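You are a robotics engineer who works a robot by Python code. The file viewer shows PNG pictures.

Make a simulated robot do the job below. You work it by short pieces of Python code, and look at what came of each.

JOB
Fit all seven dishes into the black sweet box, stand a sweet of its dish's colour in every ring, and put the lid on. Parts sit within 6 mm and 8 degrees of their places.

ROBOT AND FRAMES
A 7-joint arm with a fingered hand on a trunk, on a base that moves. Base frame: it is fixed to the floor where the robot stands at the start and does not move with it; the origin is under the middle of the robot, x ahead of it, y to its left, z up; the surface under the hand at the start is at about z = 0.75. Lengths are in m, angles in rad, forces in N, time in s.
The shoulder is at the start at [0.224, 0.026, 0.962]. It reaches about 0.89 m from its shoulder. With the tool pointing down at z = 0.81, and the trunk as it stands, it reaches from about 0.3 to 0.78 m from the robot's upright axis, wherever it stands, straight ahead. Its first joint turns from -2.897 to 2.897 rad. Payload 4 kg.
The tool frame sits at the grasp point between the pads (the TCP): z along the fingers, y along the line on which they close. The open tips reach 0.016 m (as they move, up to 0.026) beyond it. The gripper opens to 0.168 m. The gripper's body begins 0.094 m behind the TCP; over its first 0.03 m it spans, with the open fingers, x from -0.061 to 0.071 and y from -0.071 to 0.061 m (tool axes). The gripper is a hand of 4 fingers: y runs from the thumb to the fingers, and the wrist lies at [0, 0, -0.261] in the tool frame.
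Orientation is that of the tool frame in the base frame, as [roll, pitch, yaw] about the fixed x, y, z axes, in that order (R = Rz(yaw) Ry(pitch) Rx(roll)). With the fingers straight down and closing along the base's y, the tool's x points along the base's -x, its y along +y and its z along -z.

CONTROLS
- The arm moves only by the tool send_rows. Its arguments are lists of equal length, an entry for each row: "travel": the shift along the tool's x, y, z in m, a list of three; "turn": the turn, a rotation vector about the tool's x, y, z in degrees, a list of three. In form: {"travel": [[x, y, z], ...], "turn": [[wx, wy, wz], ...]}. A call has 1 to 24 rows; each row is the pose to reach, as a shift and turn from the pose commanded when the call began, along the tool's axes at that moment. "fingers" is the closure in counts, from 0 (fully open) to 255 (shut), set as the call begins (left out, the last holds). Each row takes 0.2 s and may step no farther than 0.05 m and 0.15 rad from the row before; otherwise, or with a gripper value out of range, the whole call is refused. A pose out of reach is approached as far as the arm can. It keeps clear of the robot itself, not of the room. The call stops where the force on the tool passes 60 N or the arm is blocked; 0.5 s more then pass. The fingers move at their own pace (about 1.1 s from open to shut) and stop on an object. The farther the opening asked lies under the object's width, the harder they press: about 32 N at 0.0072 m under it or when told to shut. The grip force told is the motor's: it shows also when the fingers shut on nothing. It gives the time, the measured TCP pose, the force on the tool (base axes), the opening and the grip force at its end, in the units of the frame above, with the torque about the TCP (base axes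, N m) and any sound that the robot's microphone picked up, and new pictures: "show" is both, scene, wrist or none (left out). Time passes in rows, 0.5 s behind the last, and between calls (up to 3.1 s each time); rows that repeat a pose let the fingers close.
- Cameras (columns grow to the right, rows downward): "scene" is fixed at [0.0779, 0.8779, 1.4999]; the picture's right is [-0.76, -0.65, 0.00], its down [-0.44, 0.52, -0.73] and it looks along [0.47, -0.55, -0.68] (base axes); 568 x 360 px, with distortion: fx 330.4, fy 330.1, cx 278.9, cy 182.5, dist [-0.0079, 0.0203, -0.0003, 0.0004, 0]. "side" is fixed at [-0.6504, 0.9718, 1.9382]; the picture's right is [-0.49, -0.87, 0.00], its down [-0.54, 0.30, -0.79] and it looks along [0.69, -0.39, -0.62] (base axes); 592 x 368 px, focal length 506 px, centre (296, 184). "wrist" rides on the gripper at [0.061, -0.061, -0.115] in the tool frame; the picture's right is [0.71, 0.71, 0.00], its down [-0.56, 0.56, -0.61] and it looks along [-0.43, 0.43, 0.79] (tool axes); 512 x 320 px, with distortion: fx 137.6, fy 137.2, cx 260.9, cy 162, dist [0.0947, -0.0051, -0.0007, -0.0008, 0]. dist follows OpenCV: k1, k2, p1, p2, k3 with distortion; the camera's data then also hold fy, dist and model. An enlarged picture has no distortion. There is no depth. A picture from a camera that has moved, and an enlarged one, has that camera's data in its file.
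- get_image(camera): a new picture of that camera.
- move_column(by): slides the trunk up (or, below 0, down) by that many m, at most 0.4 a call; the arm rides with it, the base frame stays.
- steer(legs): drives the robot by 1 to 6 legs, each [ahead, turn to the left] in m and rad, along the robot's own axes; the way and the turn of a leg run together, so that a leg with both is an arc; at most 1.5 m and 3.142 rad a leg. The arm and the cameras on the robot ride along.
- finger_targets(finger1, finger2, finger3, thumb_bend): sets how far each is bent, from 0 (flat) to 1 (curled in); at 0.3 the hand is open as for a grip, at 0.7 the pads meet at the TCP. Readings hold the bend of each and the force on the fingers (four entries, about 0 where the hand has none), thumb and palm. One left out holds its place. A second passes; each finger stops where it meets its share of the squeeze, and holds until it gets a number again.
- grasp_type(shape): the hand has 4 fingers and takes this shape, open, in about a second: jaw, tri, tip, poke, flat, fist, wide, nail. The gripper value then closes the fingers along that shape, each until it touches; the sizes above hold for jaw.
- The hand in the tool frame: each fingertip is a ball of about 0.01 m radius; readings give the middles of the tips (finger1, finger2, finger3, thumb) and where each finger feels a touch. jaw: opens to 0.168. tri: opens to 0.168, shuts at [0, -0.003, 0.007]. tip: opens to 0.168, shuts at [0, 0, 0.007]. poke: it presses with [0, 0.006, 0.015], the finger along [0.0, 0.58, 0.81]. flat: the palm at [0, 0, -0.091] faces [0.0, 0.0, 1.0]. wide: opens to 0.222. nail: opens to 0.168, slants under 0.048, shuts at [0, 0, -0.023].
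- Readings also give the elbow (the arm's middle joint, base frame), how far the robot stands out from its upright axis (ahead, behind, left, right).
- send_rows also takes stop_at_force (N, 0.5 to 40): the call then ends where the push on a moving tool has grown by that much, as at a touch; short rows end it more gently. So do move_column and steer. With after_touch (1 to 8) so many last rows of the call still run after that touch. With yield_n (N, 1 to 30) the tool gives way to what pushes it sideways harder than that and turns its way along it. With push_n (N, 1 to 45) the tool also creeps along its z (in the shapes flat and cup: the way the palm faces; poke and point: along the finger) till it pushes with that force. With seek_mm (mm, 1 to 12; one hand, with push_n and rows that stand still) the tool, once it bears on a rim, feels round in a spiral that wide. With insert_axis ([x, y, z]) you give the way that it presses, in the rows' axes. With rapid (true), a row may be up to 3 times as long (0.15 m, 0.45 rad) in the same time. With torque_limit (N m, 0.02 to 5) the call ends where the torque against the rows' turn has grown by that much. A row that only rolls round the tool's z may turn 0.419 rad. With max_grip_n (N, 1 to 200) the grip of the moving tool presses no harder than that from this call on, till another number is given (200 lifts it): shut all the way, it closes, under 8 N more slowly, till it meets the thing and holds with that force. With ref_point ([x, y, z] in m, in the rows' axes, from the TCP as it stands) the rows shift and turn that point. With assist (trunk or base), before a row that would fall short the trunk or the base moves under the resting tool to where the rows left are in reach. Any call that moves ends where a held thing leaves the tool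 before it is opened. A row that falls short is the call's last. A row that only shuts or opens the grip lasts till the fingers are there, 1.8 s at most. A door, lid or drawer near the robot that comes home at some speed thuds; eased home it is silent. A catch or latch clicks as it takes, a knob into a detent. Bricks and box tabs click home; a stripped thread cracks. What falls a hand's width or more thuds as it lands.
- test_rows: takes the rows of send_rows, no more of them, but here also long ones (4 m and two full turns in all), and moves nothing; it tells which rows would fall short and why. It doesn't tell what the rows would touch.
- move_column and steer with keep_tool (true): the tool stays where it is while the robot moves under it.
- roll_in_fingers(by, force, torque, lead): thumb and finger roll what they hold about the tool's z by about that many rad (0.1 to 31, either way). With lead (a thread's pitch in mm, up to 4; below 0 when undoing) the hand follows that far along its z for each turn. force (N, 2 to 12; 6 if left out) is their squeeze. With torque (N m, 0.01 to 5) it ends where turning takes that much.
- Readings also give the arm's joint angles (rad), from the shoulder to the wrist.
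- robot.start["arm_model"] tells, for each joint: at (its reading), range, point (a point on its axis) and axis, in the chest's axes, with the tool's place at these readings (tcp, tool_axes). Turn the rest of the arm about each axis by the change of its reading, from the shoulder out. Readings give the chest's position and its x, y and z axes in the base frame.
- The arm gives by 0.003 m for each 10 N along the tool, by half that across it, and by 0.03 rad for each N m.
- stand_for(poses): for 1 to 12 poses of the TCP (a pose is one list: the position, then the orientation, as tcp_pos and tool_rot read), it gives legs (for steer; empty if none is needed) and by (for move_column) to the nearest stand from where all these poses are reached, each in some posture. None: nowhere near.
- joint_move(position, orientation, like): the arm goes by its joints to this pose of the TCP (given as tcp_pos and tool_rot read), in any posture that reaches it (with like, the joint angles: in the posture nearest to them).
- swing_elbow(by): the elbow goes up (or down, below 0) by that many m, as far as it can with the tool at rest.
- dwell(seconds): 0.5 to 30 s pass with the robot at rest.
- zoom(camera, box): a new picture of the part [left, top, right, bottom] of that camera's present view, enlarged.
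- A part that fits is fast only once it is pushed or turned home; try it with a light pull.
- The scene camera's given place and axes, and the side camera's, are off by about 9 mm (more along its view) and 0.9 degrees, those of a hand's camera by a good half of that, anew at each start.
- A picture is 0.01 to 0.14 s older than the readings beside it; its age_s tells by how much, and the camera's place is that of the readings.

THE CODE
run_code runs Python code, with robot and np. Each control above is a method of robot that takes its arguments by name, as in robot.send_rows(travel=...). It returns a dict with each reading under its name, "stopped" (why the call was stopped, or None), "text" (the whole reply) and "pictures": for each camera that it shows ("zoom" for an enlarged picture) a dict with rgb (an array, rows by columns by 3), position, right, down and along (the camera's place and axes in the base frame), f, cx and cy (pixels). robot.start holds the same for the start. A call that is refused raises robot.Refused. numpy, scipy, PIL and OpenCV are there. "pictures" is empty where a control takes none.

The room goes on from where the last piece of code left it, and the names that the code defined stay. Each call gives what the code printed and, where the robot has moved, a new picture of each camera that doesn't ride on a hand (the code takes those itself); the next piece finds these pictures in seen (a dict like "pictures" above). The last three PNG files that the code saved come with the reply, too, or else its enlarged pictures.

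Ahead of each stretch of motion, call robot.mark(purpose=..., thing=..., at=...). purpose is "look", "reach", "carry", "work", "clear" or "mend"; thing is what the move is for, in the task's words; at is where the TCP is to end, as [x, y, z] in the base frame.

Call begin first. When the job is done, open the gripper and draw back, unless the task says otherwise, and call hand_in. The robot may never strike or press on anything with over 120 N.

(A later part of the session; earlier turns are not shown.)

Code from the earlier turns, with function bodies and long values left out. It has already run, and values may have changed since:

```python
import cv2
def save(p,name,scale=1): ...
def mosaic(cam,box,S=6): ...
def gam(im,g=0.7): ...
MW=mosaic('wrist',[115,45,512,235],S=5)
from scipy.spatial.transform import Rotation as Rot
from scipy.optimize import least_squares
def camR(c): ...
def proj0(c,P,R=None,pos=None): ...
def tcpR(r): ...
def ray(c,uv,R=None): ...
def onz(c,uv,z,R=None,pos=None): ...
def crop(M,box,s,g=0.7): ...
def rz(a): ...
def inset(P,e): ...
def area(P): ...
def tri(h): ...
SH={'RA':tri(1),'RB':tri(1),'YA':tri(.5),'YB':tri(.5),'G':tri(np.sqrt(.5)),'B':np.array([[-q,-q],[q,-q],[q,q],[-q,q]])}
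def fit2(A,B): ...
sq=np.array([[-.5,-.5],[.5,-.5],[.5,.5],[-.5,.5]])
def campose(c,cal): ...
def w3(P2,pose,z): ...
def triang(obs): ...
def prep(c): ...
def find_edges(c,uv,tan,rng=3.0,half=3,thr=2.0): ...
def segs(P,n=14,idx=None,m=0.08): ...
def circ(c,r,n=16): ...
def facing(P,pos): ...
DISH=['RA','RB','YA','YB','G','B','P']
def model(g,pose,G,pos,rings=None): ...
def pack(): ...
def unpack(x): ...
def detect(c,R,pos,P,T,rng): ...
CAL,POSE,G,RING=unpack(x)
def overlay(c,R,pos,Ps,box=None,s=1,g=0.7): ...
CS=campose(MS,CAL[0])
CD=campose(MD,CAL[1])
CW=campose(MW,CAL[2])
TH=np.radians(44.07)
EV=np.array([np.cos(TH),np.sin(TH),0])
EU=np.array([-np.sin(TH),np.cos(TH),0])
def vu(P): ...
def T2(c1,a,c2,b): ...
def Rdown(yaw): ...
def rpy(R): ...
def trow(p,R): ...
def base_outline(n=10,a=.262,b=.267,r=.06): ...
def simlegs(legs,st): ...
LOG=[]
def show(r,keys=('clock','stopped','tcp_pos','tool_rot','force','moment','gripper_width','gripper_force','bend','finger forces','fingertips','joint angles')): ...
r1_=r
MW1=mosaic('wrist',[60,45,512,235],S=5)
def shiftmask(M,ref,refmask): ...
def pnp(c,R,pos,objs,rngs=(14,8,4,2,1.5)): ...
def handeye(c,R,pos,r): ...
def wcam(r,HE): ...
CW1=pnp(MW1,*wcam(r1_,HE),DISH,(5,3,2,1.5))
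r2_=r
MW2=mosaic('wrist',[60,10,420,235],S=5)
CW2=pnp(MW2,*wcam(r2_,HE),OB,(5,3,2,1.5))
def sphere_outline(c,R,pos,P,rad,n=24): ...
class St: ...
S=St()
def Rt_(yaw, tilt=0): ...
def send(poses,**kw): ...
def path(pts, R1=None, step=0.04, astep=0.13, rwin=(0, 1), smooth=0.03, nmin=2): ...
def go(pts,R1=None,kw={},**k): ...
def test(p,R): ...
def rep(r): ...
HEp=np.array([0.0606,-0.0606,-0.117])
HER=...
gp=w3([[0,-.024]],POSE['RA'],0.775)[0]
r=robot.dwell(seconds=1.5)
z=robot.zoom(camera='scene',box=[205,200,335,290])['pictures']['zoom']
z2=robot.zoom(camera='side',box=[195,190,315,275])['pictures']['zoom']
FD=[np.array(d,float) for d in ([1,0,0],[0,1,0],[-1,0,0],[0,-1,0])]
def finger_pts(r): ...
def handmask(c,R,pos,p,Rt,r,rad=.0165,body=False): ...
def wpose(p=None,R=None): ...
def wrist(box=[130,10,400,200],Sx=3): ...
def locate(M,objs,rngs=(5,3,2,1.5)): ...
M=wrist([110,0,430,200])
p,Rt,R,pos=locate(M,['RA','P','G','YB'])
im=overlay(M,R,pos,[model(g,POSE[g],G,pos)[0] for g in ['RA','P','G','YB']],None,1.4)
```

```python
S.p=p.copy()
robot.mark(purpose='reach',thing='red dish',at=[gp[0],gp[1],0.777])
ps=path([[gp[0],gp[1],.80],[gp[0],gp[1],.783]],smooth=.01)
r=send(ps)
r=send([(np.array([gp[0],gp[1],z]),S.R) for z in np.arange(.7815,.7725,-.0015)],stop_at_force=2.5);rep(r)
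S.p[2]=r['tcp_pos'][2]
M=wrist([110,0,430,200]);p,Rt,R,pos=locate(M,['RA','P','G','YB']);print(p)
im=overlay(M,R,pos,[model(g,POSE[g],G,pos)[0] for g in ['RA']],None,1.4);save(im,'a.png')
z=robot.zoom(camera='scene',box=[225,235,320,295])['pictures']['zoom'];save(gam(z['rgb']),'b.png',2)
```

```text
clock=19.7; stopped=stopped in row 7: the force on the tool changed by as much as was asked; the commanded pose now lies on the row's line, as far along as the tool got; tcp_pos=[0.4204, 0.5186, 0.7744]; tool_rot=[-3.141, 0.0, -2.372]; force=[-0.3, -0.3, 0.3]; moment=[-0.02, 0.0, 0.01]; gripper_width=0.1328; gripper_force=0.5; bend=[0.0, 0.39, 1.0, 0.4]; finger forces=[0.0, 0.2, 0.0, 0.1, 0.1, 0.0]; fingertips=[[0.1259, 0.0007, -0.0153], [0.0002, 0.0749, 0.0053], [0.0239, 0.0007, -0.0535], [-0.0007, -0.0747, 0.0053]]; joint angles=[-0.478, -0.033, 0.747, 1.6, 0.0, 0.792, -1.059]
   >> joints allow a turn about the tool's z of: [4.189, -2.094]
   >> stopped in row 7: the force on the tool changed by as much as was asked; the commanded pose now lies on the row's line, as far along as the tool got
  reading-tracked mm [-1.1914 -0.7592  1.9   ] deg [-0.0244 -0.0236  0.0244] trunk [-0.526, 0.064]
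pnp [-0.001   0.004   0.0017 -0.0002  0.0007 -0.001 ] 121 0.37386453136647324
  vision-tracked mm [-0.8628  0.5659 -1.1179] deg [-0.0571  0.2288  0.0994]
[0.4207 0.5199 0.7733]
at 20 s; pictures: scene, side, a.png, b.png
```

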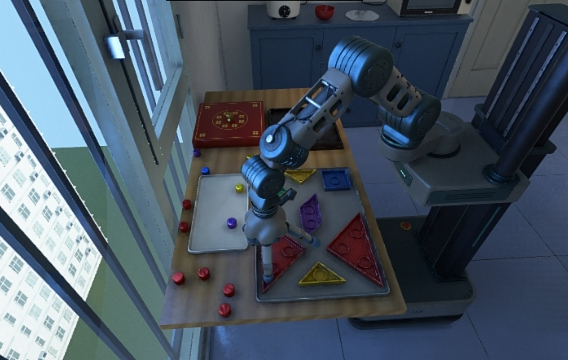

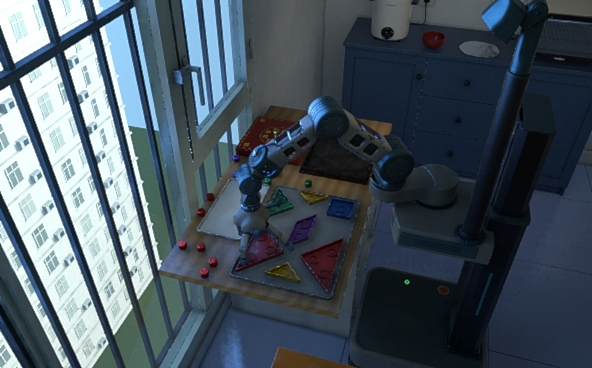

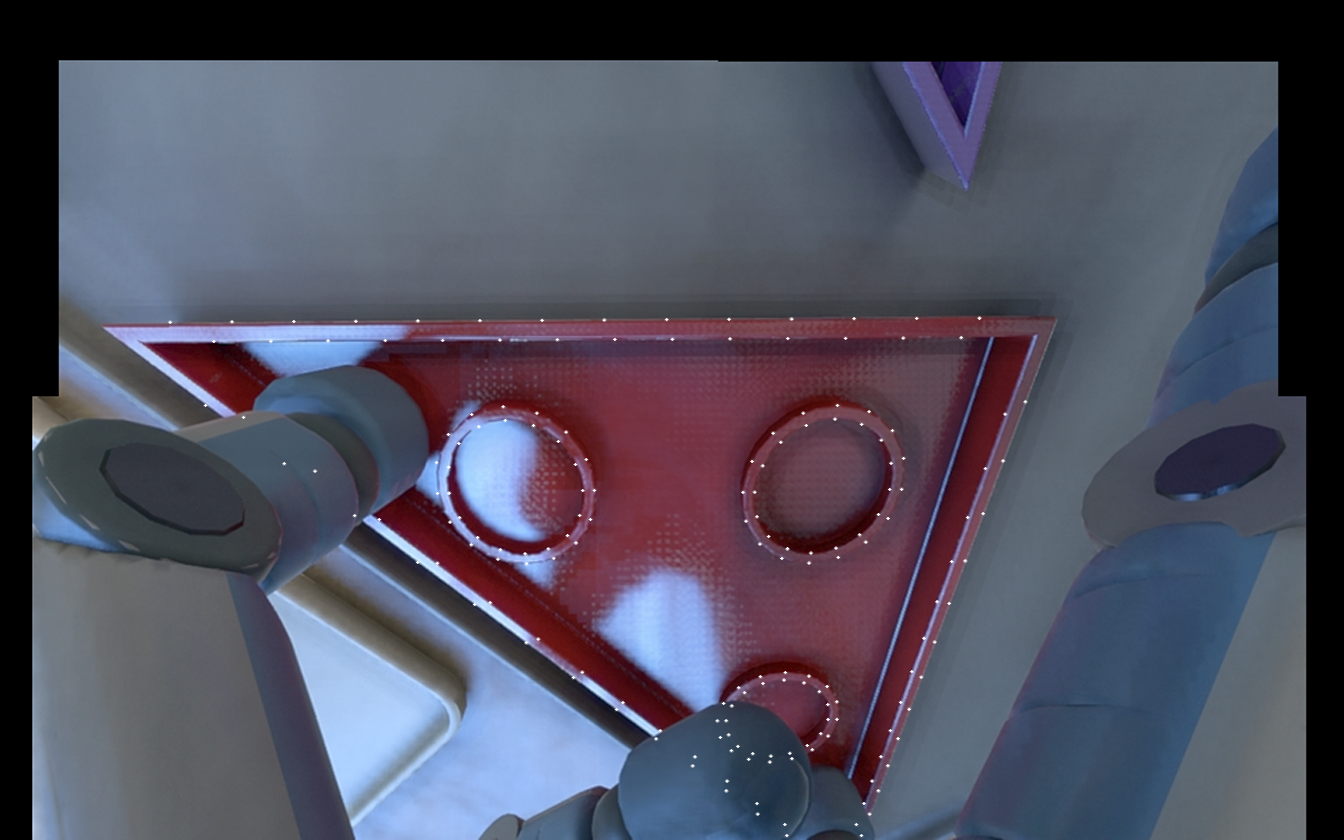

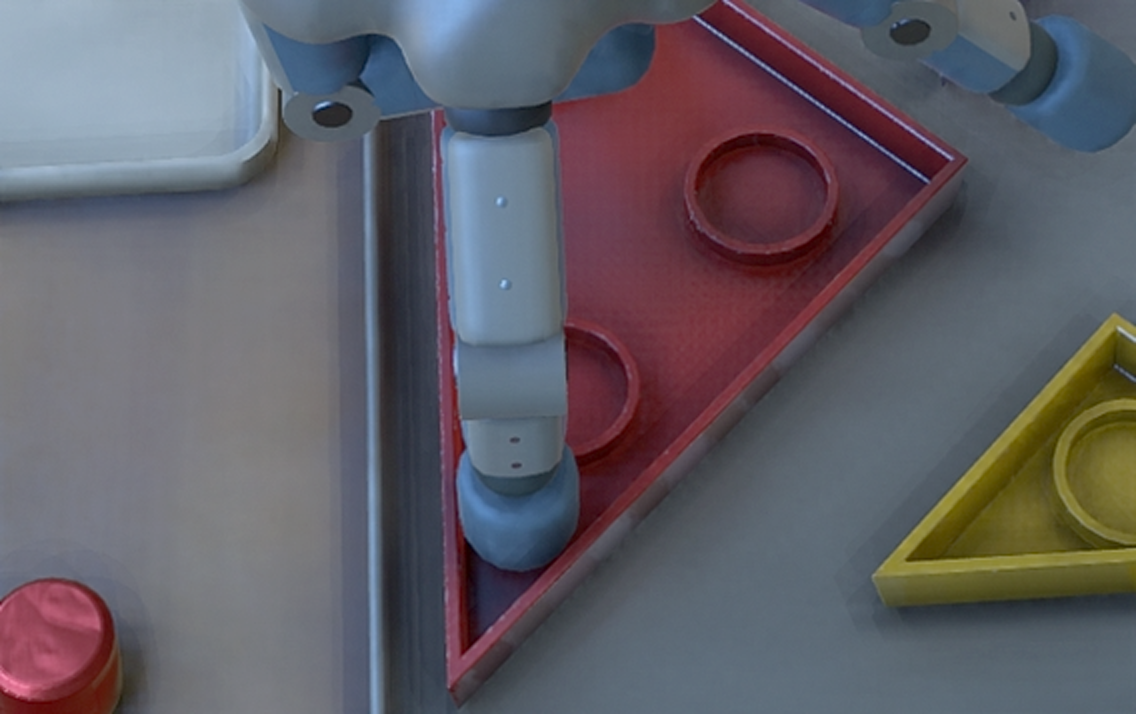

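```python
S.p=np.array([p[0],p[1],0.7738])
gq=w3([[0,-.0272]],POSE['RA'],0.7752)[0]
r=send([(gq,S.R)],max_grip_n=14);show(r)
r=robot.finger_targets(finger2=0.335,thumb_bend=0.335);rep(r);S.r=r
z=robot.zoom(camera='scene',box=[225,235,320,295])['pictures']['zoom'];save(gam(z['rgb']),'b.png',2)
```

```text
clock=20.3; stopped=None; tcp_pos=[0.4259, 0.5187, 0.7756]; tool_rot=[-3.141, 0.0, -2.372]; force=[-0.1, 0.4, 0.1]; moment=[-0.04, 0.03, 0.0]; gripper_width=0.1333; gripper_force=0.0; bend=[0.0, 0.39, 1.0, 0.38]; finger forces=[0.0, 0.2, 0.0, 0.1, 0.3, 0.1]; fingertips=[[0.1259, 0.0007, -0.0153], [-0.0002, 0.0746, 0.0068], [0.0239, 0.0007, -0.0535], [0.0003, -0.0752, 0.0069]]; joint angles=[-0.473, -0.031, 0.752, 1.587, -0.002, 0.805, -1.066]
   >> touch: [-, -, -, [-0.0099, -0.075, 0.0069]]
   >> joints allow a turn about the tool's z of: [4.189, -2.094]
clock=21.6; stopped=None; tcp_pos=[0.426, 0.5188, 0.7757]; tool_rot=[-3.141, 0.0, -2.372]; force=[-1.5, -0.2, -0.4]; moment=[0.02, 0.01, -0.05]; gripper_width=0.1404; gripper_force=0.1; bend=[0.0, 0.35, 1.0, 0.33]; finger forces=[0.0, 0.0, 0.0, 0.1, 0.3, 0.0]; fingertips=[[0.1259, 0.0007, -0.0153], [-0.0004, 0.0816, 0.0072], [0.0239, 0.0007, -0.0535], [0.0009, -0.0882, 0.0061]]; joint angles=[-0.473, -0.031, 0.752, 1.587, 0.0, 0.803, -1.065]
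   >> mean force: [-0.18, -0.32, -0.21]
  reading-tracked mm [ 2.1091 -2.7846  0.5   ] deg [-0.0244 -0.0236  0.0244] trunk [-0.526, 0.064]
at 22 s; pictures: scene, side, b.png
```

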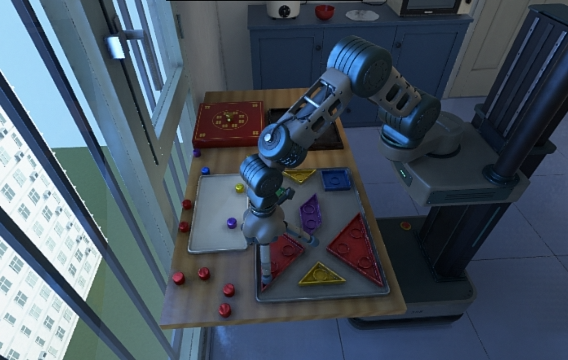

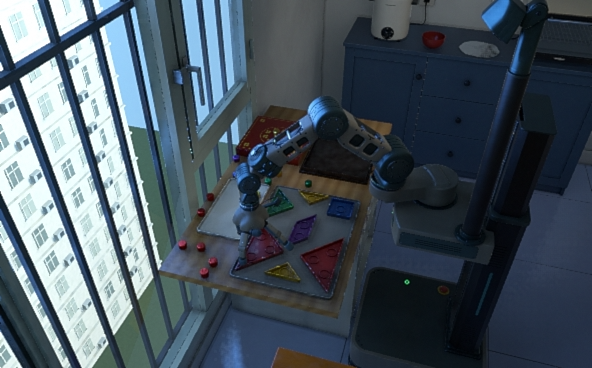

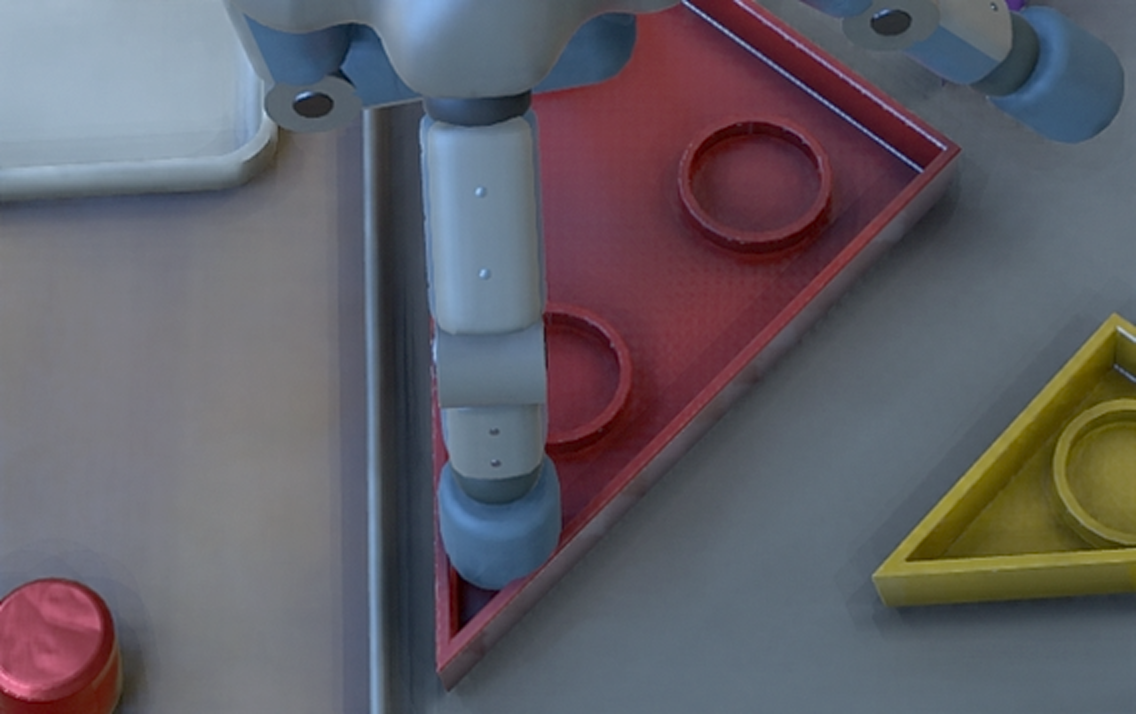

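```python
def fixedview(cam,P,size=None):
    base=robot.start['pictures'][cam];C=CS if cam=='scene' else CD
    uv=proj0(base,np.atleast_2d(P),*C);H,W=base['rgb'].shape[:2]
    l,t=np.floor(uv.min(0)-4);r_,b=np.ceil(uv.max(0)+4);w_,h=max(r_-l,W/6+1),max(b-t,H/6+1);cx,cy=(l+r_)/2,(t+b)/2
    l=int(np.clip(cx-w_/2,0,W-w_));t=int(np.clip(cy-h/2,0,H-h))
    M=mosaic(cam,[l,t,int(l+w_),int(t+h)]);M['mask']=handmask(M,*C,S.p,S.R,S.r,body=True);return (M,*C)
def local_model(g,pose,pos,z=None):
    # model points in the part's frame (origin at rim height)
    old=POSE[g];POSE[g]=np.array(pose[:3]);P,T=model(g,pose[:3],G,pos);POSE[g]=old
    zt=G['zt'] if g in DISH else G['Xz'] if g=='X' else G['Lz'];R=rz(pose[2])
    return (P-[pose[0],pose[1],zt])@R,T@R
def T6(q): return Rot.from_rotvec([q[4],q[5],0]).as_matrix()@rz(q[2]),np.array([q[0],q[1],q[3]])
def fit_obj(g,views,q0,free=(0,1,2),rngs=(8,5,3,2,1.5),verbose=True):
    q0=np.array(q0,float);free=list(free);LM=[local_model(g,q0,v[2]) for v in views];x=np.zeros(len(free));sc=np.array([1,1,10,1,10,10.])[free]*.001
    def Q(x): q=q0.copy();q[free]+=x*sc;return q
    for rng in rngs:
        R,t=T6(Q(x));D=[detect(*v,P@R.T+t,T@R.T,rng) for v,(P,T) in zip(views,LM)]
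        def f(x):
            R,t=T6(Q(x));return np.concatenate([(np.sum((proj0(v[0],P@R.T+t,v[1],v[2])-e)*n,1)*np.minimum(1,st/10))[ok] for v,(P,T),(e,n,ok,st) in zip(views,LM,D)]+[x*.05])
        s=least_squares(f,x,loss='cauchy',f_scale=max(.4,rng/4));x=s.x
    q=Q(x)
    if verbose: print(f'  {g}: vu',vu(q[:2])*1000,'yaw %.2f z %.1f tilt'%(np.degrees(q[2]-TH),q[3]*1000),np.degrees(vu(q[4:6])),'n',[int(d[2].sum()) for d in D],'med %.2f'%np.median(np.abs(s.fun)))
    return q,s.cost/len(s.fun)
def draw(view,items,s=1.5):
    Ps=[]
    for g,q in items:
        P,T=local_model(g,q,view[2]);R,t=T6(q);Ps.append(P@R.T+t)
    return overlay(*view,Ps,None,s)
def stack(ims):
    W=max(i.shape[1] for i in ims);return np.vstack([np.pad(i,((0,4),(0,W-i.shape[1]),(0,0))) for i in ims])
def corners(g,q): R,t=T6(q);P=SH[g]*.24 if g in DISH else sq*.27;return np.c_[P,np.zeros(len(P))]@R.T+t
q=np.r_[POSE['RA'],G['zt'],0,0]
V=[fixedview(c,corners('RA',q)) for c in ('scene','side')]
print(vu(q[:2])*1000);q,_=fit_obj('RA',V,q+np.r_[.001*EV[:2]-.002*EU[:2],0,0,0,0])
old=POSE['RA'].copy();POSE['RA']=q[:3].copy()
M=wrist([110,0,430,200]);p,Rt,R,pos=locate(M,['RA','P'],(8,5,3,2,1.5));print(p,vu(p-S.p)*1000)
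save(stack([draw(V[0],[('RA',q)]),draw((M,R,pos),[('RA',q)],1.2)]),'a.png')
```

```text
[640.1429  79.9258]
  RA: vu [641.2799  76.4884] yaw 89.61 z 772.6 tilt [0. 0.] n [79, 119] med 0.16
pnp [-0.0001  0.0063  0.0012  0.0015  0.0001 -0.0005] 136 0.3752483430798217
  vision-tracked mm [ 0.6651  0.0673 -0.4654] deg [-0.0059  0.3601  0.0703]
[0.4246 0.5217 0.7747] [ 0.5247 -0.4143 -0.4654]
at 22 s; pictures: a.png
```

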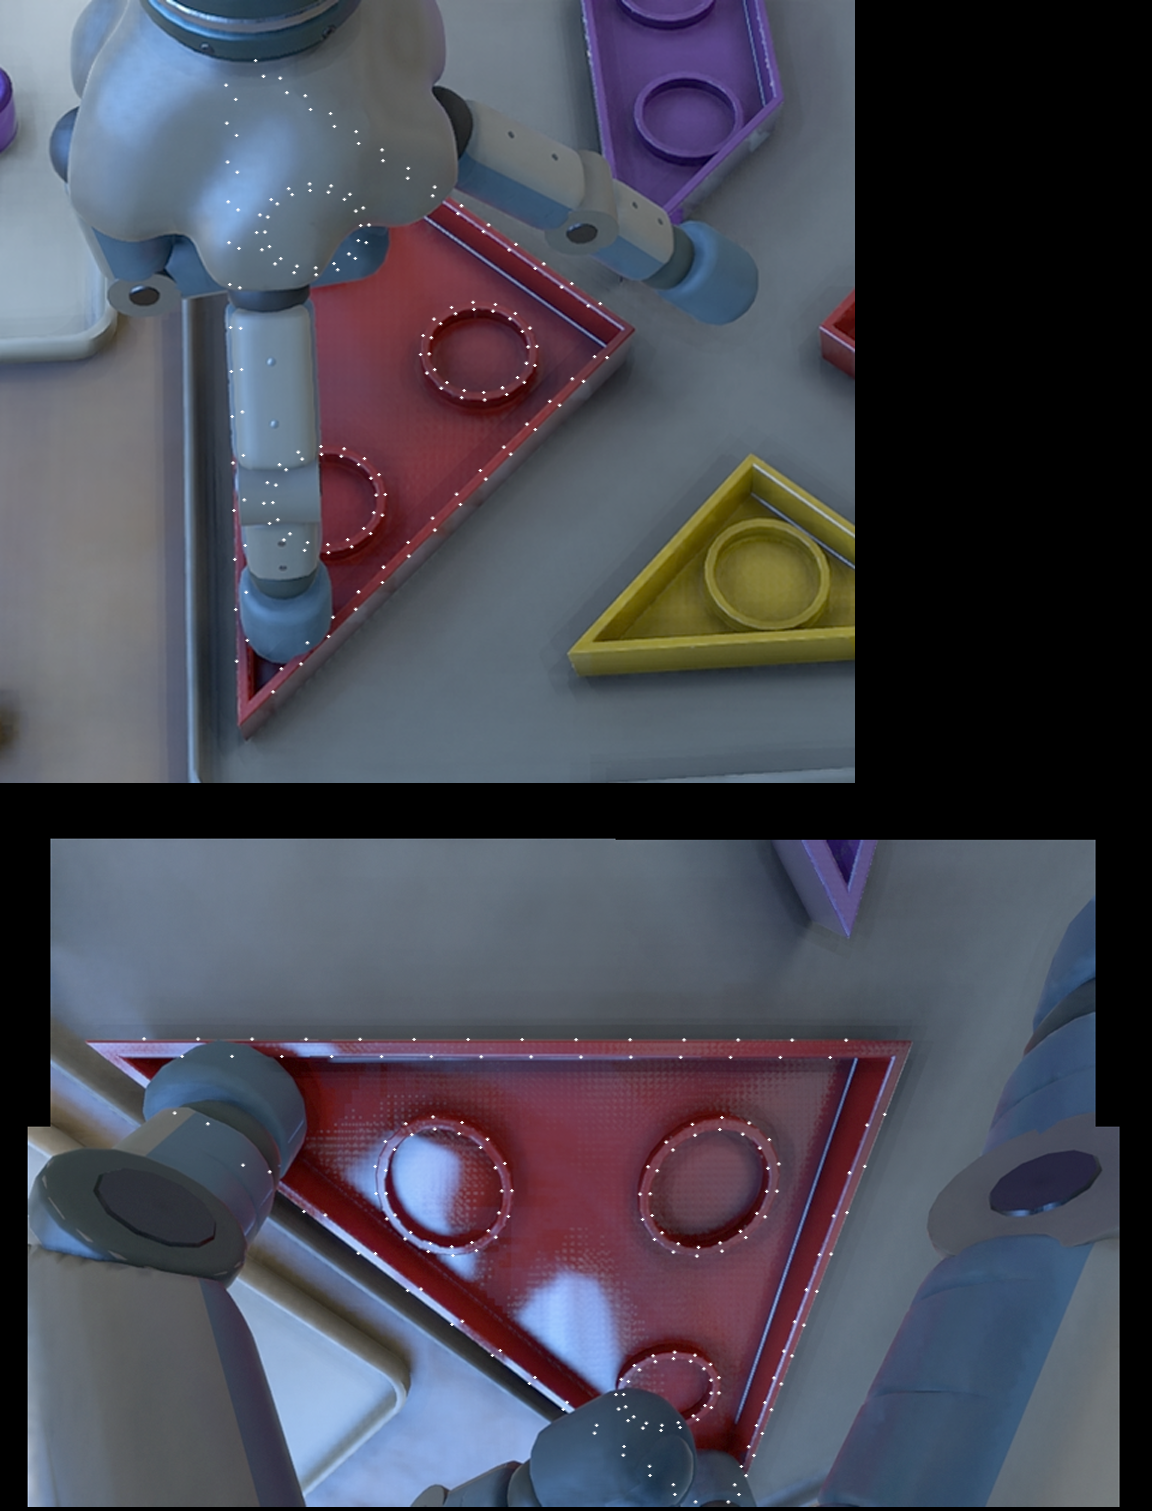

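```python
r=robot.finger_targets(finger2=0.315,thumb_bend=0.325);rep(r);S.r=r
```

```text
clock=22.9; stopped=None; tcp_pos=[0.4264, 0.5189, 0.7761]; tool_rot=[-3.14, 0.002, -2.372]; force=[1.1, 0.3, 1.2]; moment=[-0.04, -0.05, 0.01]; gripper_width=0.1407; gripper_force=2.7; bend=[0.0, 0.33, 1.0, 0.31]; finger forces=[0.1, 3.0, 0.0, 0.1, 2.6, 0.0]; fingertips=[[0.1259, 0.0007, -0.0153], [0.0002, 0.0854, 0.0083], [0.0239, 0.0007, -0.0535], [-0.0002, -0.0881, 0.0085]]; joint angles=[-0.473, -0.031, 0.75, 1.585, 0.002, 0.805, -1.066]
   >> mean force: [0.27, 0.0, 0.38]
   >> touch: [-, [0.0017, 0.0924, 0.0143], -, [0.0016, -0.0946, 0.013]]
  reading-tracked mm [ 2.5091 -2.6846  0.9   ] deg [ 0.0142 -0.1458  0.0243] trunk [-0.526, 0.064]
at 23 s; pictures: scene, side
```

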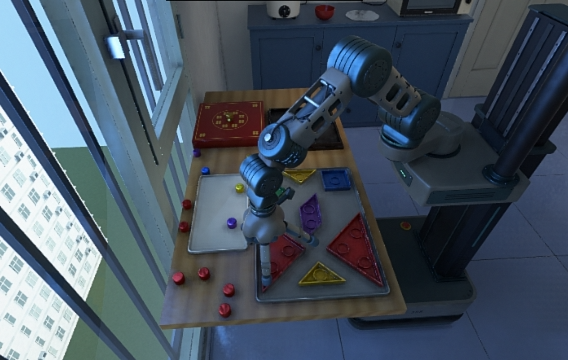

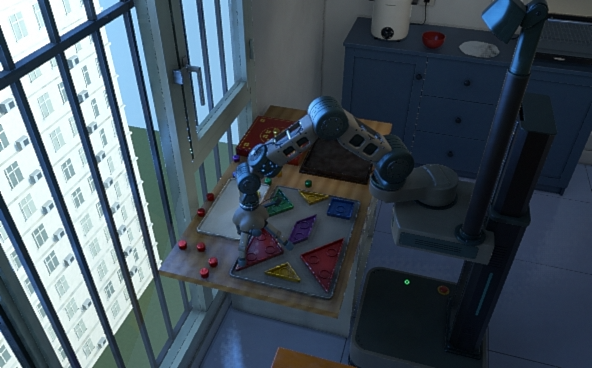

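```python
r=robot.finger_targets(finger2=0.27,thumb_bend=0.285);rep(r);S.r=r
if min(r['finger forces'][1],r['finger forces'][4])>4:
    robot.mark(purpose='carry',thing='red dish',at=(S.p+[0,0,.015]).tolist())
    r=send([(S.p+[0,0,z],S.R) for z in (.002,.006,.011,.015)]);rep(r)
    q0=np.r_[q[:3],G['zt']+.015,0,0]
    V=[fixedview(c,corners('RA',q0)) for c in ('scene','side')]
    q1,_=fit_obj('RA',V,q0,free=range(6))
    save(stack([draw(v,[('RA',q1)]) for v in V]),'a.png')
```

```text
clock=23.9; stopped=None; tcp_pos=[0.4255, 0.518, 0.7759]; tool_rot=[3.132, 0.0, -2.373]; force=[-0.4, 1.1, 2.2]; moment=[0.2, 0.15, 0.02]; gripper_width=0.1441; gripper_force=8.4; bend=[0.0, 0.36, 1.0, 0.28]; finger forces=[0.0, 7.4, 0.0, 0.0, 8.9, 0.1]; fingertips=[[0.1259, 0.0007, -0.0153], [-0.0001, 0.0807, 0.0108], [0.0239, 0.0007, -0.0535], [-0.0004, -0.0945, 0.0062]]; joint angles=[-0.469, -0.03, 0.747, 1.593, -0.012, 0.796, -1.063]
   >> mean force: [-0.24, 0.63, 2.11]
   >> touch: [-, [0.0006, 0.0864, 0.0155], -, [0.0014, -0.1009, 0.0094]]
  reading-tracked mm [ 1.6091 -3.5846  0.7   ] deg [ 0.395   0.3822 -0.0329] trunk [-0.526, 0.064]
clock=24.9; stopped=None; tcp_pos=[0.4253, 0.518, 0.7905]; tool_rot=[-3.141, 0.002, -2.371]; force=[-0.1, -0.6, -2.0]; moment=[0.05, -0.02, -0.02]; gripper_width=0.1449; gripper_force=8.2; bend=[0.0, 0.36, 1.0, 0.27]; finger forces=[0.0, 7.6, 0.0, 0.0, 8.9, 0.0]; fingertips=[[0.1259, 0.0007, -0.0153], [-0.0001, 0.0807, 0.0108], [0.0239, 0.0007, -0.0535], [-0.0001, -0.096, 0.0052]]; joint angles=[-0.473, -0.033, 0.714, 1.592, 0.0, 0.834, -1.065]
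   >> touch: [-, [0.0019, 0.0862, 0.0155], -, [-0.0006, -0.1007, 0.0088]]
   >> joints allow a turn about the tool's z of: [4.189, -2.094]
  reading-tracked mm [ 1.4091 -3.5846  0.3   ] deg [ 0.0554 -0.1059  0.0817] trunk [-0.526, 0.064]
  RA: vu [639.6556  73.5929] yaw 89.91 z 784.8 tilt [0.5588 0.7602] n [70, 97] med 0.30
at 25 s; pictures: scene, side, a.png
```

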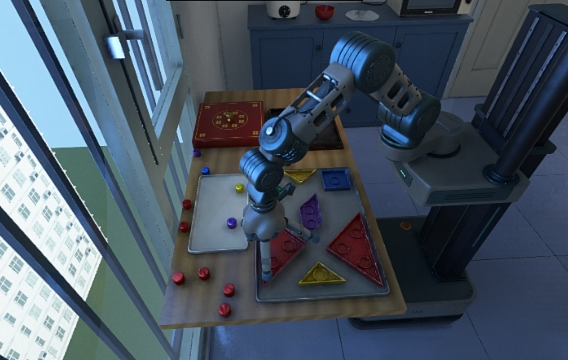

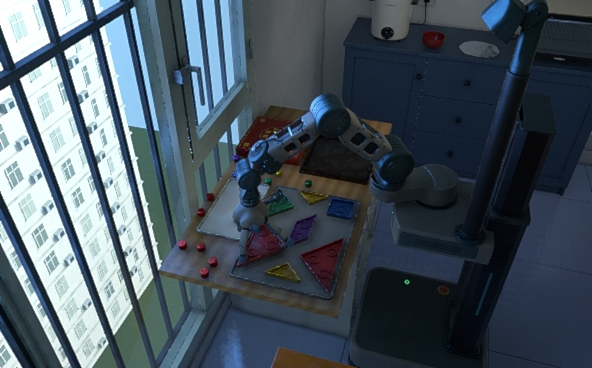

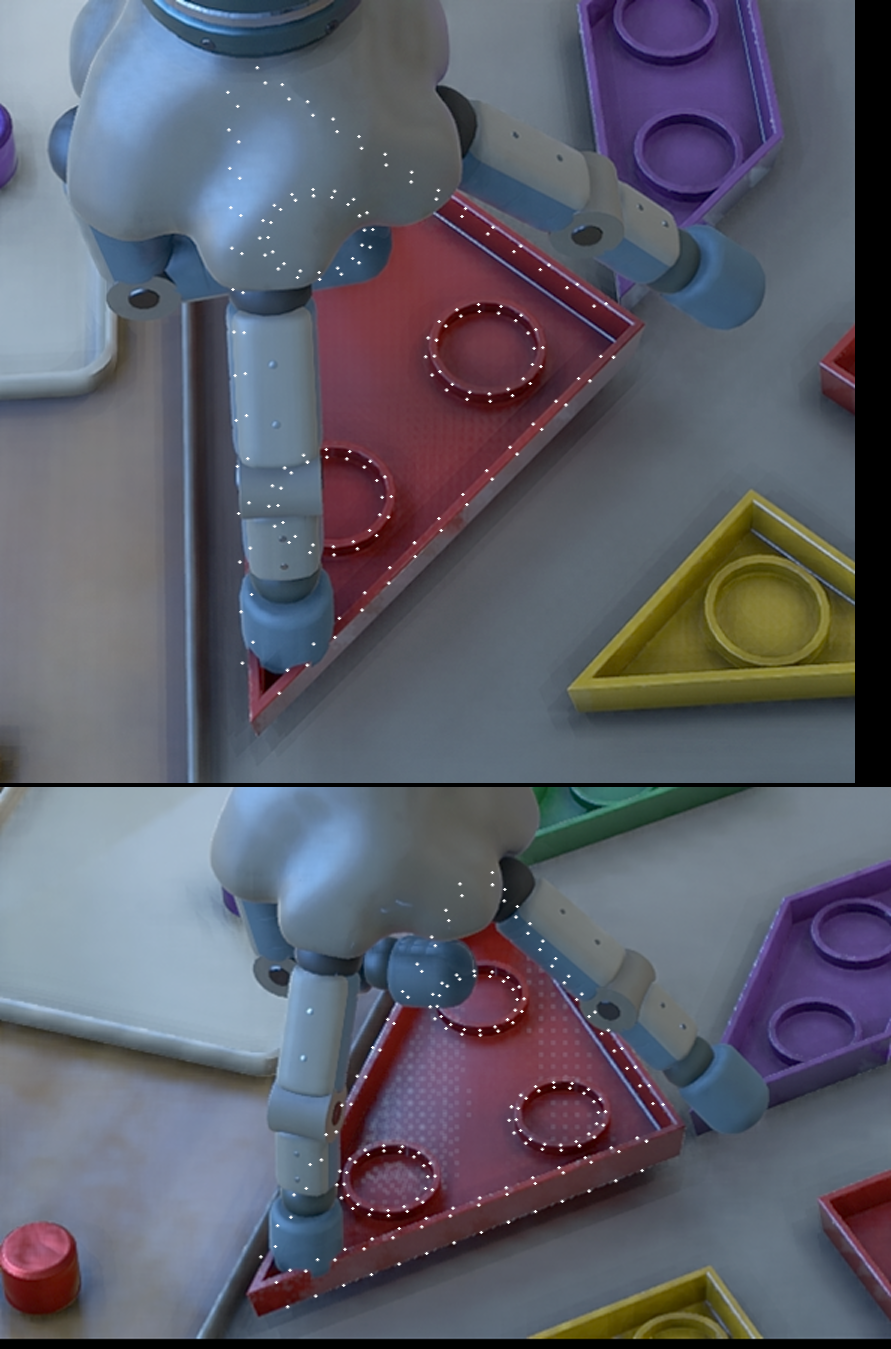

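```python
r=robot.finger_targets(finger2=0.22,thumb_bend=0.33);rep(r);S.r=r
GRIP={'RA':([0,-.0268],0),'RB':([0,-.0268],0)}
def held_guess(g,sign):
    # sign: +1 if the dish's grip axis points along the tool's +y
    t=np.array(S.r['fingertips']);a,b=t[1].copy(),t[3].copy();a[0]=b[0]=0
    mid=S.p+S.R@((a+b)/2);ax=sign*S.R@(a-b);ax/=np.linalg.norm(ax)
    c,ang=GRIP[g];yaw=np.arctan2(ax[1],ax[0])-np.radians(ang);h=np.array([ax[0],ax[1],0]);tv=np.cross(h,ax)
    q=np.array([0,0,yaw,0,tv[0],tv[1]]);R,_=T6(q);o=mid-R@np.r_[c,-.0035];q[[0,1,3]]=o;return q
def score(g,views,q,LM):
    R,t=T6(q);sc=0
    for v,(P,T) in zip(views,LM):
        Pw=P@R.T+t;e,n,ok,st=detect(*v,Pw,T@R.T,1.5);d=np.sum((proj0(v[0],Pw,v[1],v[2])-e)*n,1);sc+=np.sum(ok*np.minimum(st/15,1)*np.exp(-d**2/(2*.6**2)))
    return sc
def fit_multi(g,views,q0,free=range(6),n=14,sig=(.0015,.0015,.006,.0015,.015,.015)):
    rs=np.random.RandomState(0);LM=[local_model(g,q0,v[2]) for v in views];best=[];fm=np.zeros(6);fm[list(free)]=1
    for i in range(n):
        q,_=fit_obj(g,views,q0+(i>0)*fm*rs.randn(6)*sig,free,rngs=(5,3,2),verbose=False);best.append((score(g,views,q,LM),q))
    best.sort(key=lambda t:-t[0]);print('  scores',[round(b[0]) for b in best[:6]])
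    return fit_obj(g,views,best[0][1],free,rngs=(2,1.5,1.5))[0]
q0=held_guess('RA',1);print(vu(q0[:2])*1000,q0[3],np.degrees(vu(q0[4:])))
V=[fixedview(c,corners('RA',q0)) for c in ('scene','side')];M=wrist([110,0,430,200]);V.append((M,*wpose()))
q1=fit_multi('RA',V[:2],q0);q2=fit_multi('RA',V[2:],q1)
save(stack([draw(V[0],[('RA',q1)],1.2),draw(V[1],[('RA',q1)],1.2),draw(V[2],[('RA',q2)],1)]),'a.png')
```

```text
clock=26.1; stopped=None; tcp_pos=[0.4253, 0.5182, 0.7909]; tool_rot=[-3.141, 0.0, -2.371]; force=[0.7, -0.2, 0.1]; moment=[0.03, -0.01, 0.04]; gripper_width=0.1431; gripper_force=0.0; bend=[0.0, 0.24, 1.0, 0.32]; finger forces=[0.0, 0.0, 0.0, 0.0, 0.1, 0.2]; fingertips=[[0.1259, 0.0007, -0.0153], [0.0002, 0.1011, 0.0032], [0.0239, 0.0007, -0.0535], [-0.0002, -0.0926, 0.0048]]; joint angles=[-0.473, -0.033, 0.714, 1.59, 0.0, 0.838, -1.065]
   >> mean force: [-0.08, 0.14, -0.78]
  reading-tracked mm [ 1.4091 -3.3846  0.7   ] deg [-0.0244 -0.0236  0.0817] trunk [-0.526, 0.064]
[640.5429  84.1431] 0.7896998806129996 [ 0.4732 -0.    ]
  scores [103, 87, 85, 74, 72, 71]
  RA: vu [641.9281  79.0958] yaw 90.91 z 778.7 tilt [ 0.7223 -0.3444] n [80, 114] med 0.31
  scores [49, 46, 44, 42, 36, 36]
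  RA: vu [641.6285  75.6204] yaw 91.20 z 775.5 tilt [ 0.6171 -2.899 ] n [111] med 0.44
at 26 s; pictures: scene, side, a.png
```

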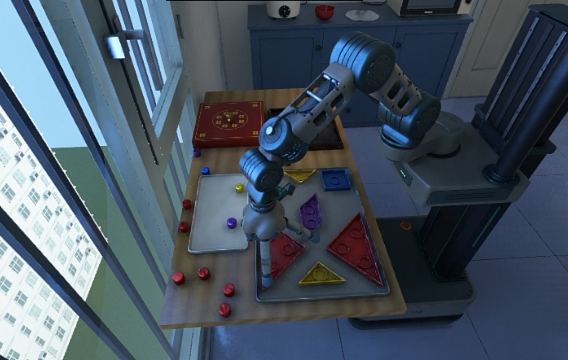

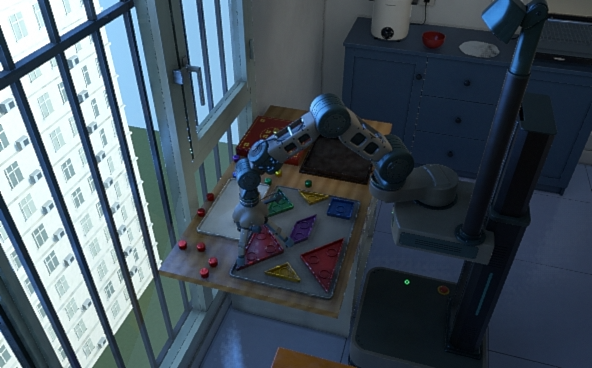

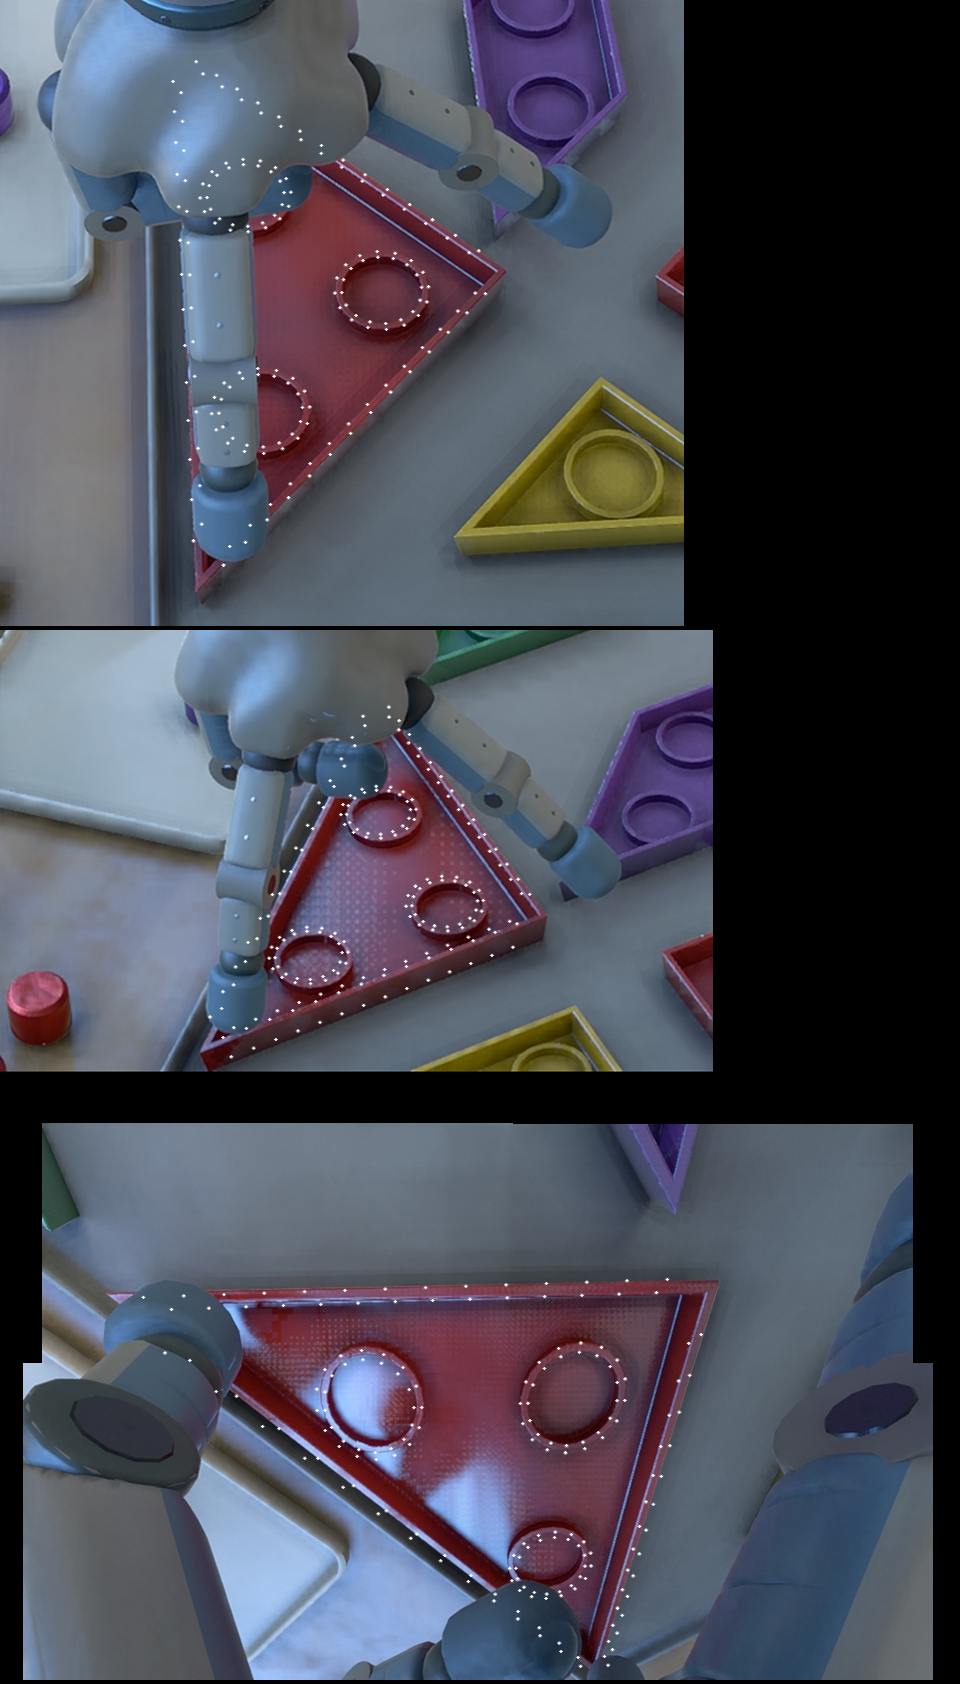

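```python
q0=np.r_[q1[:3],G['zt'],0,0]
q=fit_multi('RA',V[:2],q0,free=(0,1,2),sig=(.003,.003,.01,0,0,0),n=20);POSE['RA']=q[:3].copy()
q2=fit_multi('RA',V[2:],q,free=(0,1,2),n=5)
save(stack([draw(V[0],[('RA',q)],1.2),draw(V[2],[('RA',q2)],1)]),'a.png')
```

```text
scores [177, 177, 107, 107, 107, 82]
  RA: vu [641.4961  74.9113] yaw 90.57 z 772.6 tilt [0. 0.] n [81, 143] med 0.15
  scores [99, 98, 98, 51, 51]
  RA: vu [641.6917  75.4241] yaw 90.54 z 772.6 tilt [0. 0.] n [141] med 0.40
at 26 s; pictures: a.png
```

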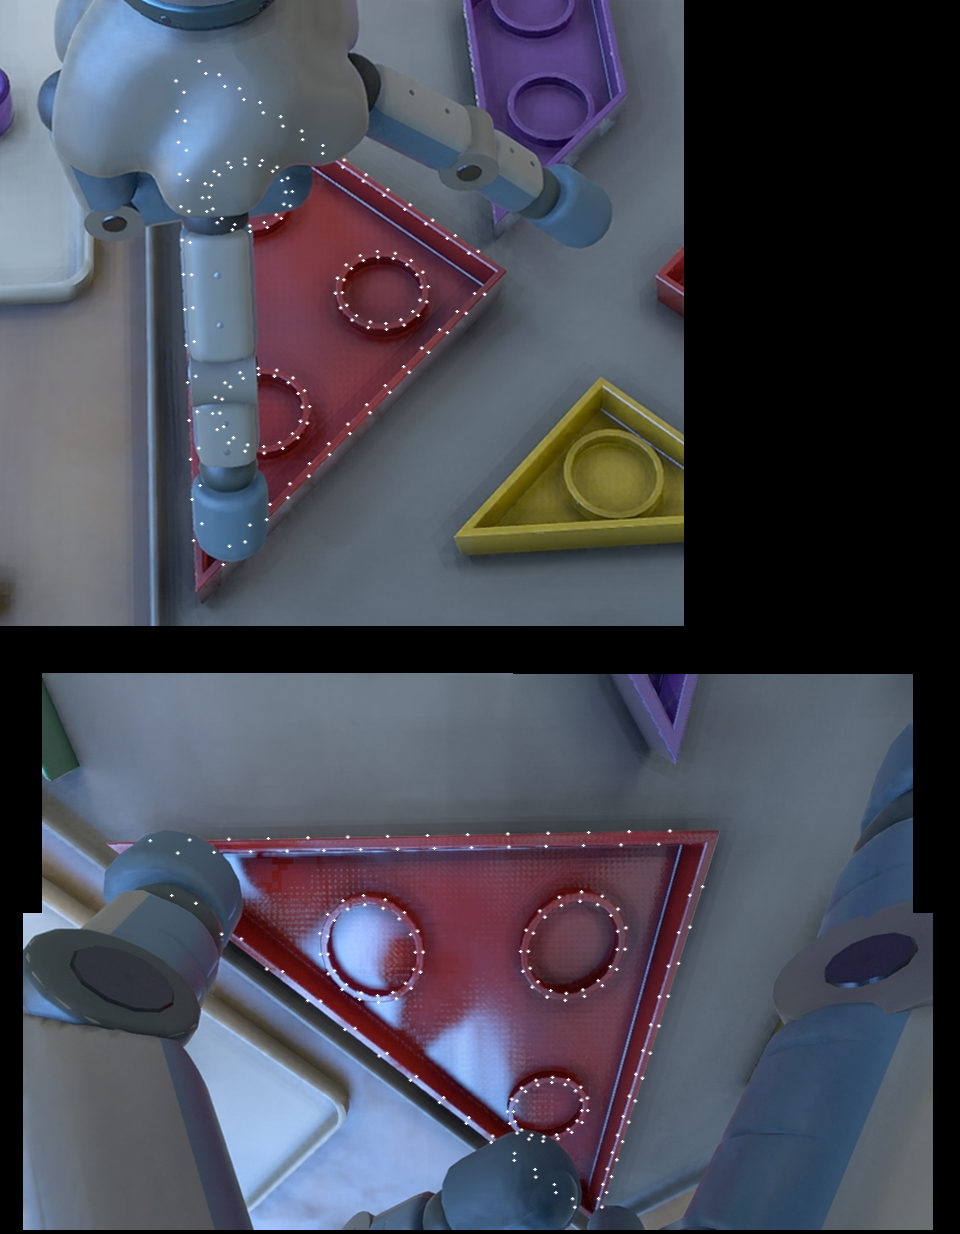

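```python
gp=w3([[0,-.0252]],POSE['RA'],0.7775)[0];Rg=Rt_(np.degrees(POSE['RA'][2]-TH)-90)
robot.mark(purpose='mend',thing='red dish',at=gp.tolist())
r=robot.finger_targets(finger2=0.375,thumb_bend=0.37);show(r,('bend','fingertips'))
gq=w3([[0,-.0263]],POSE['RA'],0.7768)[0]
r=send([(np.r_[gp[:2],.7895],Rg),(np.r_[gp[:2],.785],Rg),(np.r_[gp[:2],.780],Rg),(gq,Rg)],max_grip_n=22);rep(r)
r=robot.finger_targets(finger2=0.255,thumb_bend=0.33);rep(r);S.r=r
```

```text
bend=[0.0, 0.29, 1.0, 0.37]; fingertips=[[0.1259, 0.0007, -0.0153], [0.0002, 0.0953, 0.0053], [0.0239, 0.0007, -0.0535], [0.0002, -0.0791, 0.0069]]
   >> mean force: [0.02, 0.08, 0.16]
clock=28.7; stopped=None; tcp_pos=[0.4297, 0.5156, 0.7758]; tool_rot=[3.137, -0.003, -2.363]; force=[-0.2, 0.1, -0.3]; moment=[-0.02, -0.01, 0.02]; gripper_width=0.1357; gripper_force=0.0; bend=[0.0, 0.36, 1.0, 0.37]; finger forces=[0.0, 0.0, 0.0, 0.1, 0.1, 0.0]; fingertips=[[0.1259, 0.0007, -0.0153], [0.0001, 0.0805, 0.0066], [0.0239, 0.0007, -0.0535], [0.0002, -0.0791, 0.0069]]; joint angles=[-0.461, -0.033, 0.742, 1.599, -0.005, 0.801, -1.08]
   >> joints allow a turn about the tool's z of: [4.189, -2.094]
  reading-tracked mm [ 2.1813 -2.8869 -1.    ] deg [ 0.0665  0.3072 -0.0305] trunk [-0.526, 0.064]
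clock=29.9; stopped=None; tcp_pos=[0.4301, 0.5156, 0.7763]; tool_rot=[-3.141, 0.0, -2.364]; force=[0.7, -0.4, 0.6]; moment=[-0.03, -0.04, -0.01]; gripper_width=0.1397; gripper_force=2.5; bend=[0.0, 0.32, 1.0, 0.33]; finger forces=[0.0, 2.9, 0.0, 0.0, 2.3, 0.0]; fingertips=[[0.1259, 0.0007, -0.0153], [0.0003, 0.0884, 0.0071], [0.0239, 0.0007, -0.0535], [-0.0001, -0.0873, 0.0076]]; joint angles=[-0.463, -0.035, 0.742, 1.599, 0.0, 0.803, -1.082]
   >> mean force: [0.01, 0.02, 0.03]
   >> touch: [-, [0.0027, 0.0951, 0.0128], -, [0.001, -0.0929, 0.0122]]
  reading-tracked mm [ 2.5813 -2.8869 -0.5   ] deg [-0.0242 -0.0238 -0.0874] trunk [-0.526, 0.064]
at 30 s; pictures: scene, side
```

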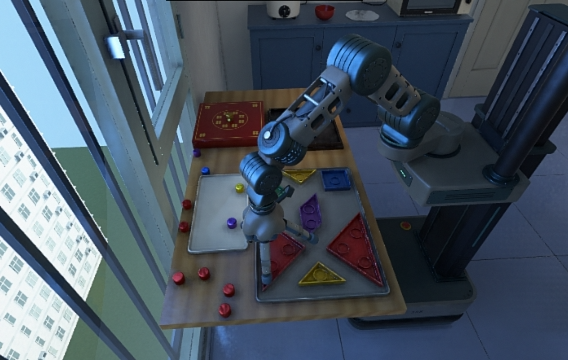

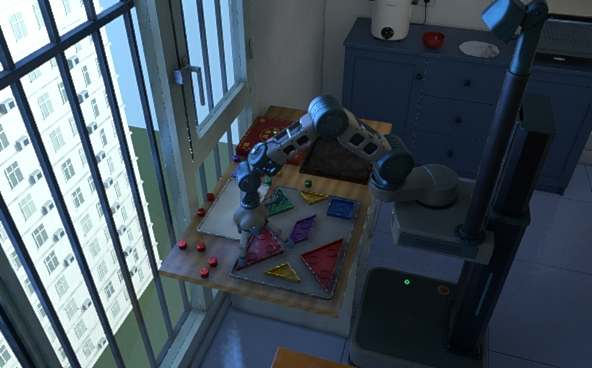

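```python
r=robot.dwell(seconds=0.6);rep(r);S.r=r
if min(r['finger forces'][1],r['finger forces'][4])>4:
    robot.mark(purpose='carry',thing='red dish',at=(S.p+[0,0,.012]).tolist())
    r=send([(S.p+[0,0,z],S.R) for z in (.002,.006,.010,.012)]);rep(r)
    q0=held_guess('RA',1);q0[3]+=.002;print(vu(q0[:2])*1000,q0[3],np.degrees(vu(q0[4:])))
    V=[fixedview(c,corners('RA',q0)) for c in ('scene','side')];M=wrist([110,0,430,200]);V.append((M,*wpose()))
    q1=fit_multi('RA',V[:2],q0,n=20);q2=fit_multi('RA',V[2:],q1,n=6)
    save(stack([draw(V[0],[('RA',q1)],1.2),draw(V[1],[('RA',q1)],1.2),draw(V[2],[('RA',q2)],1)]),'a.png')
```

```text
clock=30.5; stopped=None; tcp_pos=[0.4315, 0.5159, 0.7786]; tool_rot=[-3.136, 0.0, -2.361]; force=[0.4, 0.1, 1.1]; moment=[-0.12, -0.2, 0.0]; gripper_width=0.139; gripper_force=6.9; bend=[0.0, 0.31, 1.0, 0.32]; finger forces=[0.0, 7.2, 0.0, 0.1, 6.5, 0.1]; fingertips=[[0.1259, 0.0007, -0.0153], [-0.0005, 0.0915, 0.0059], [0.0239, 0.0007, -0.0535], [-0.0007, -0.0855, 0.0083]]; joint angles=[-0.464, -0.037, 0.744, 1.595, 0.009, 0.806, -1.084]
   >> mean force: [0.55, -0.25, 0.33]
   >> touch: [-, [0.0009, 0.098, 0.0108], -, [0.0013, -0.09, 0.0128]]
  reading-tracked mm [ 3.9813 -2.5869  1.8   ] deg [-0.2278 -0.2253  0.0845] trunk [-0.526, 0.064]
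clock=31.7; stopped=None; tcp_pos=[0.4282, 0.5158, 0.788]; tool_rot=[3.141, 0.0, -2.364]; force=[-1.0, 0.2, -3.1]; moment=[0.03, -0.04, -0.02]; gripper_width=0.1401; gripper_force=10.6; bend=[0.0, 0.31, 1.0, 0.33]; finger forces=[0.0, 9.9, 0.1, 0.1, 10.9, 0.1]; fingertips=[[0.1259, 0.0007, -0.0153], [0.0002, 0.0913, 0.0067], [0.0239, 0.0007, -0.0535], [0.0001, -0.0873, 0.0078]]; joint angles=[-0.463, -0.037, 0.712, 1.602, 0.002, 0.827, -1.08]
   >> touch: [-, [-0.0002, 0.0953, 0.0121], -, [0.0007, -0.0928, 0.0118]]
   >> joints allow a turn about the tool's z of: [4.189, -2.094]
  reading-tracked mm [ 0.6813 -2.6869 -0.8   ] deg [ 0.0242  0.0238 -0.0874] trunk [-0.526, 0.064]
[640.9764  76.8847] 0.7870499336216904 [0.3529 0.0035]
  scores [174, 107, 107, 89, 81, 56]
  RA: vu [638.8551  76.7117] yaw 90.66 z 781.6 tilt [ 0.0885 -2.5347] n [83, 135] med 0.17
  scores [99, 99, 99, 99, 70, 44]
  RA: vu [638.8452  76.7421] yaw 90.61 z 782.3 tilt [-0.0947 -2.8799] n [137] med 0.28
at 32 s; pictures: scene, side, a.png
```

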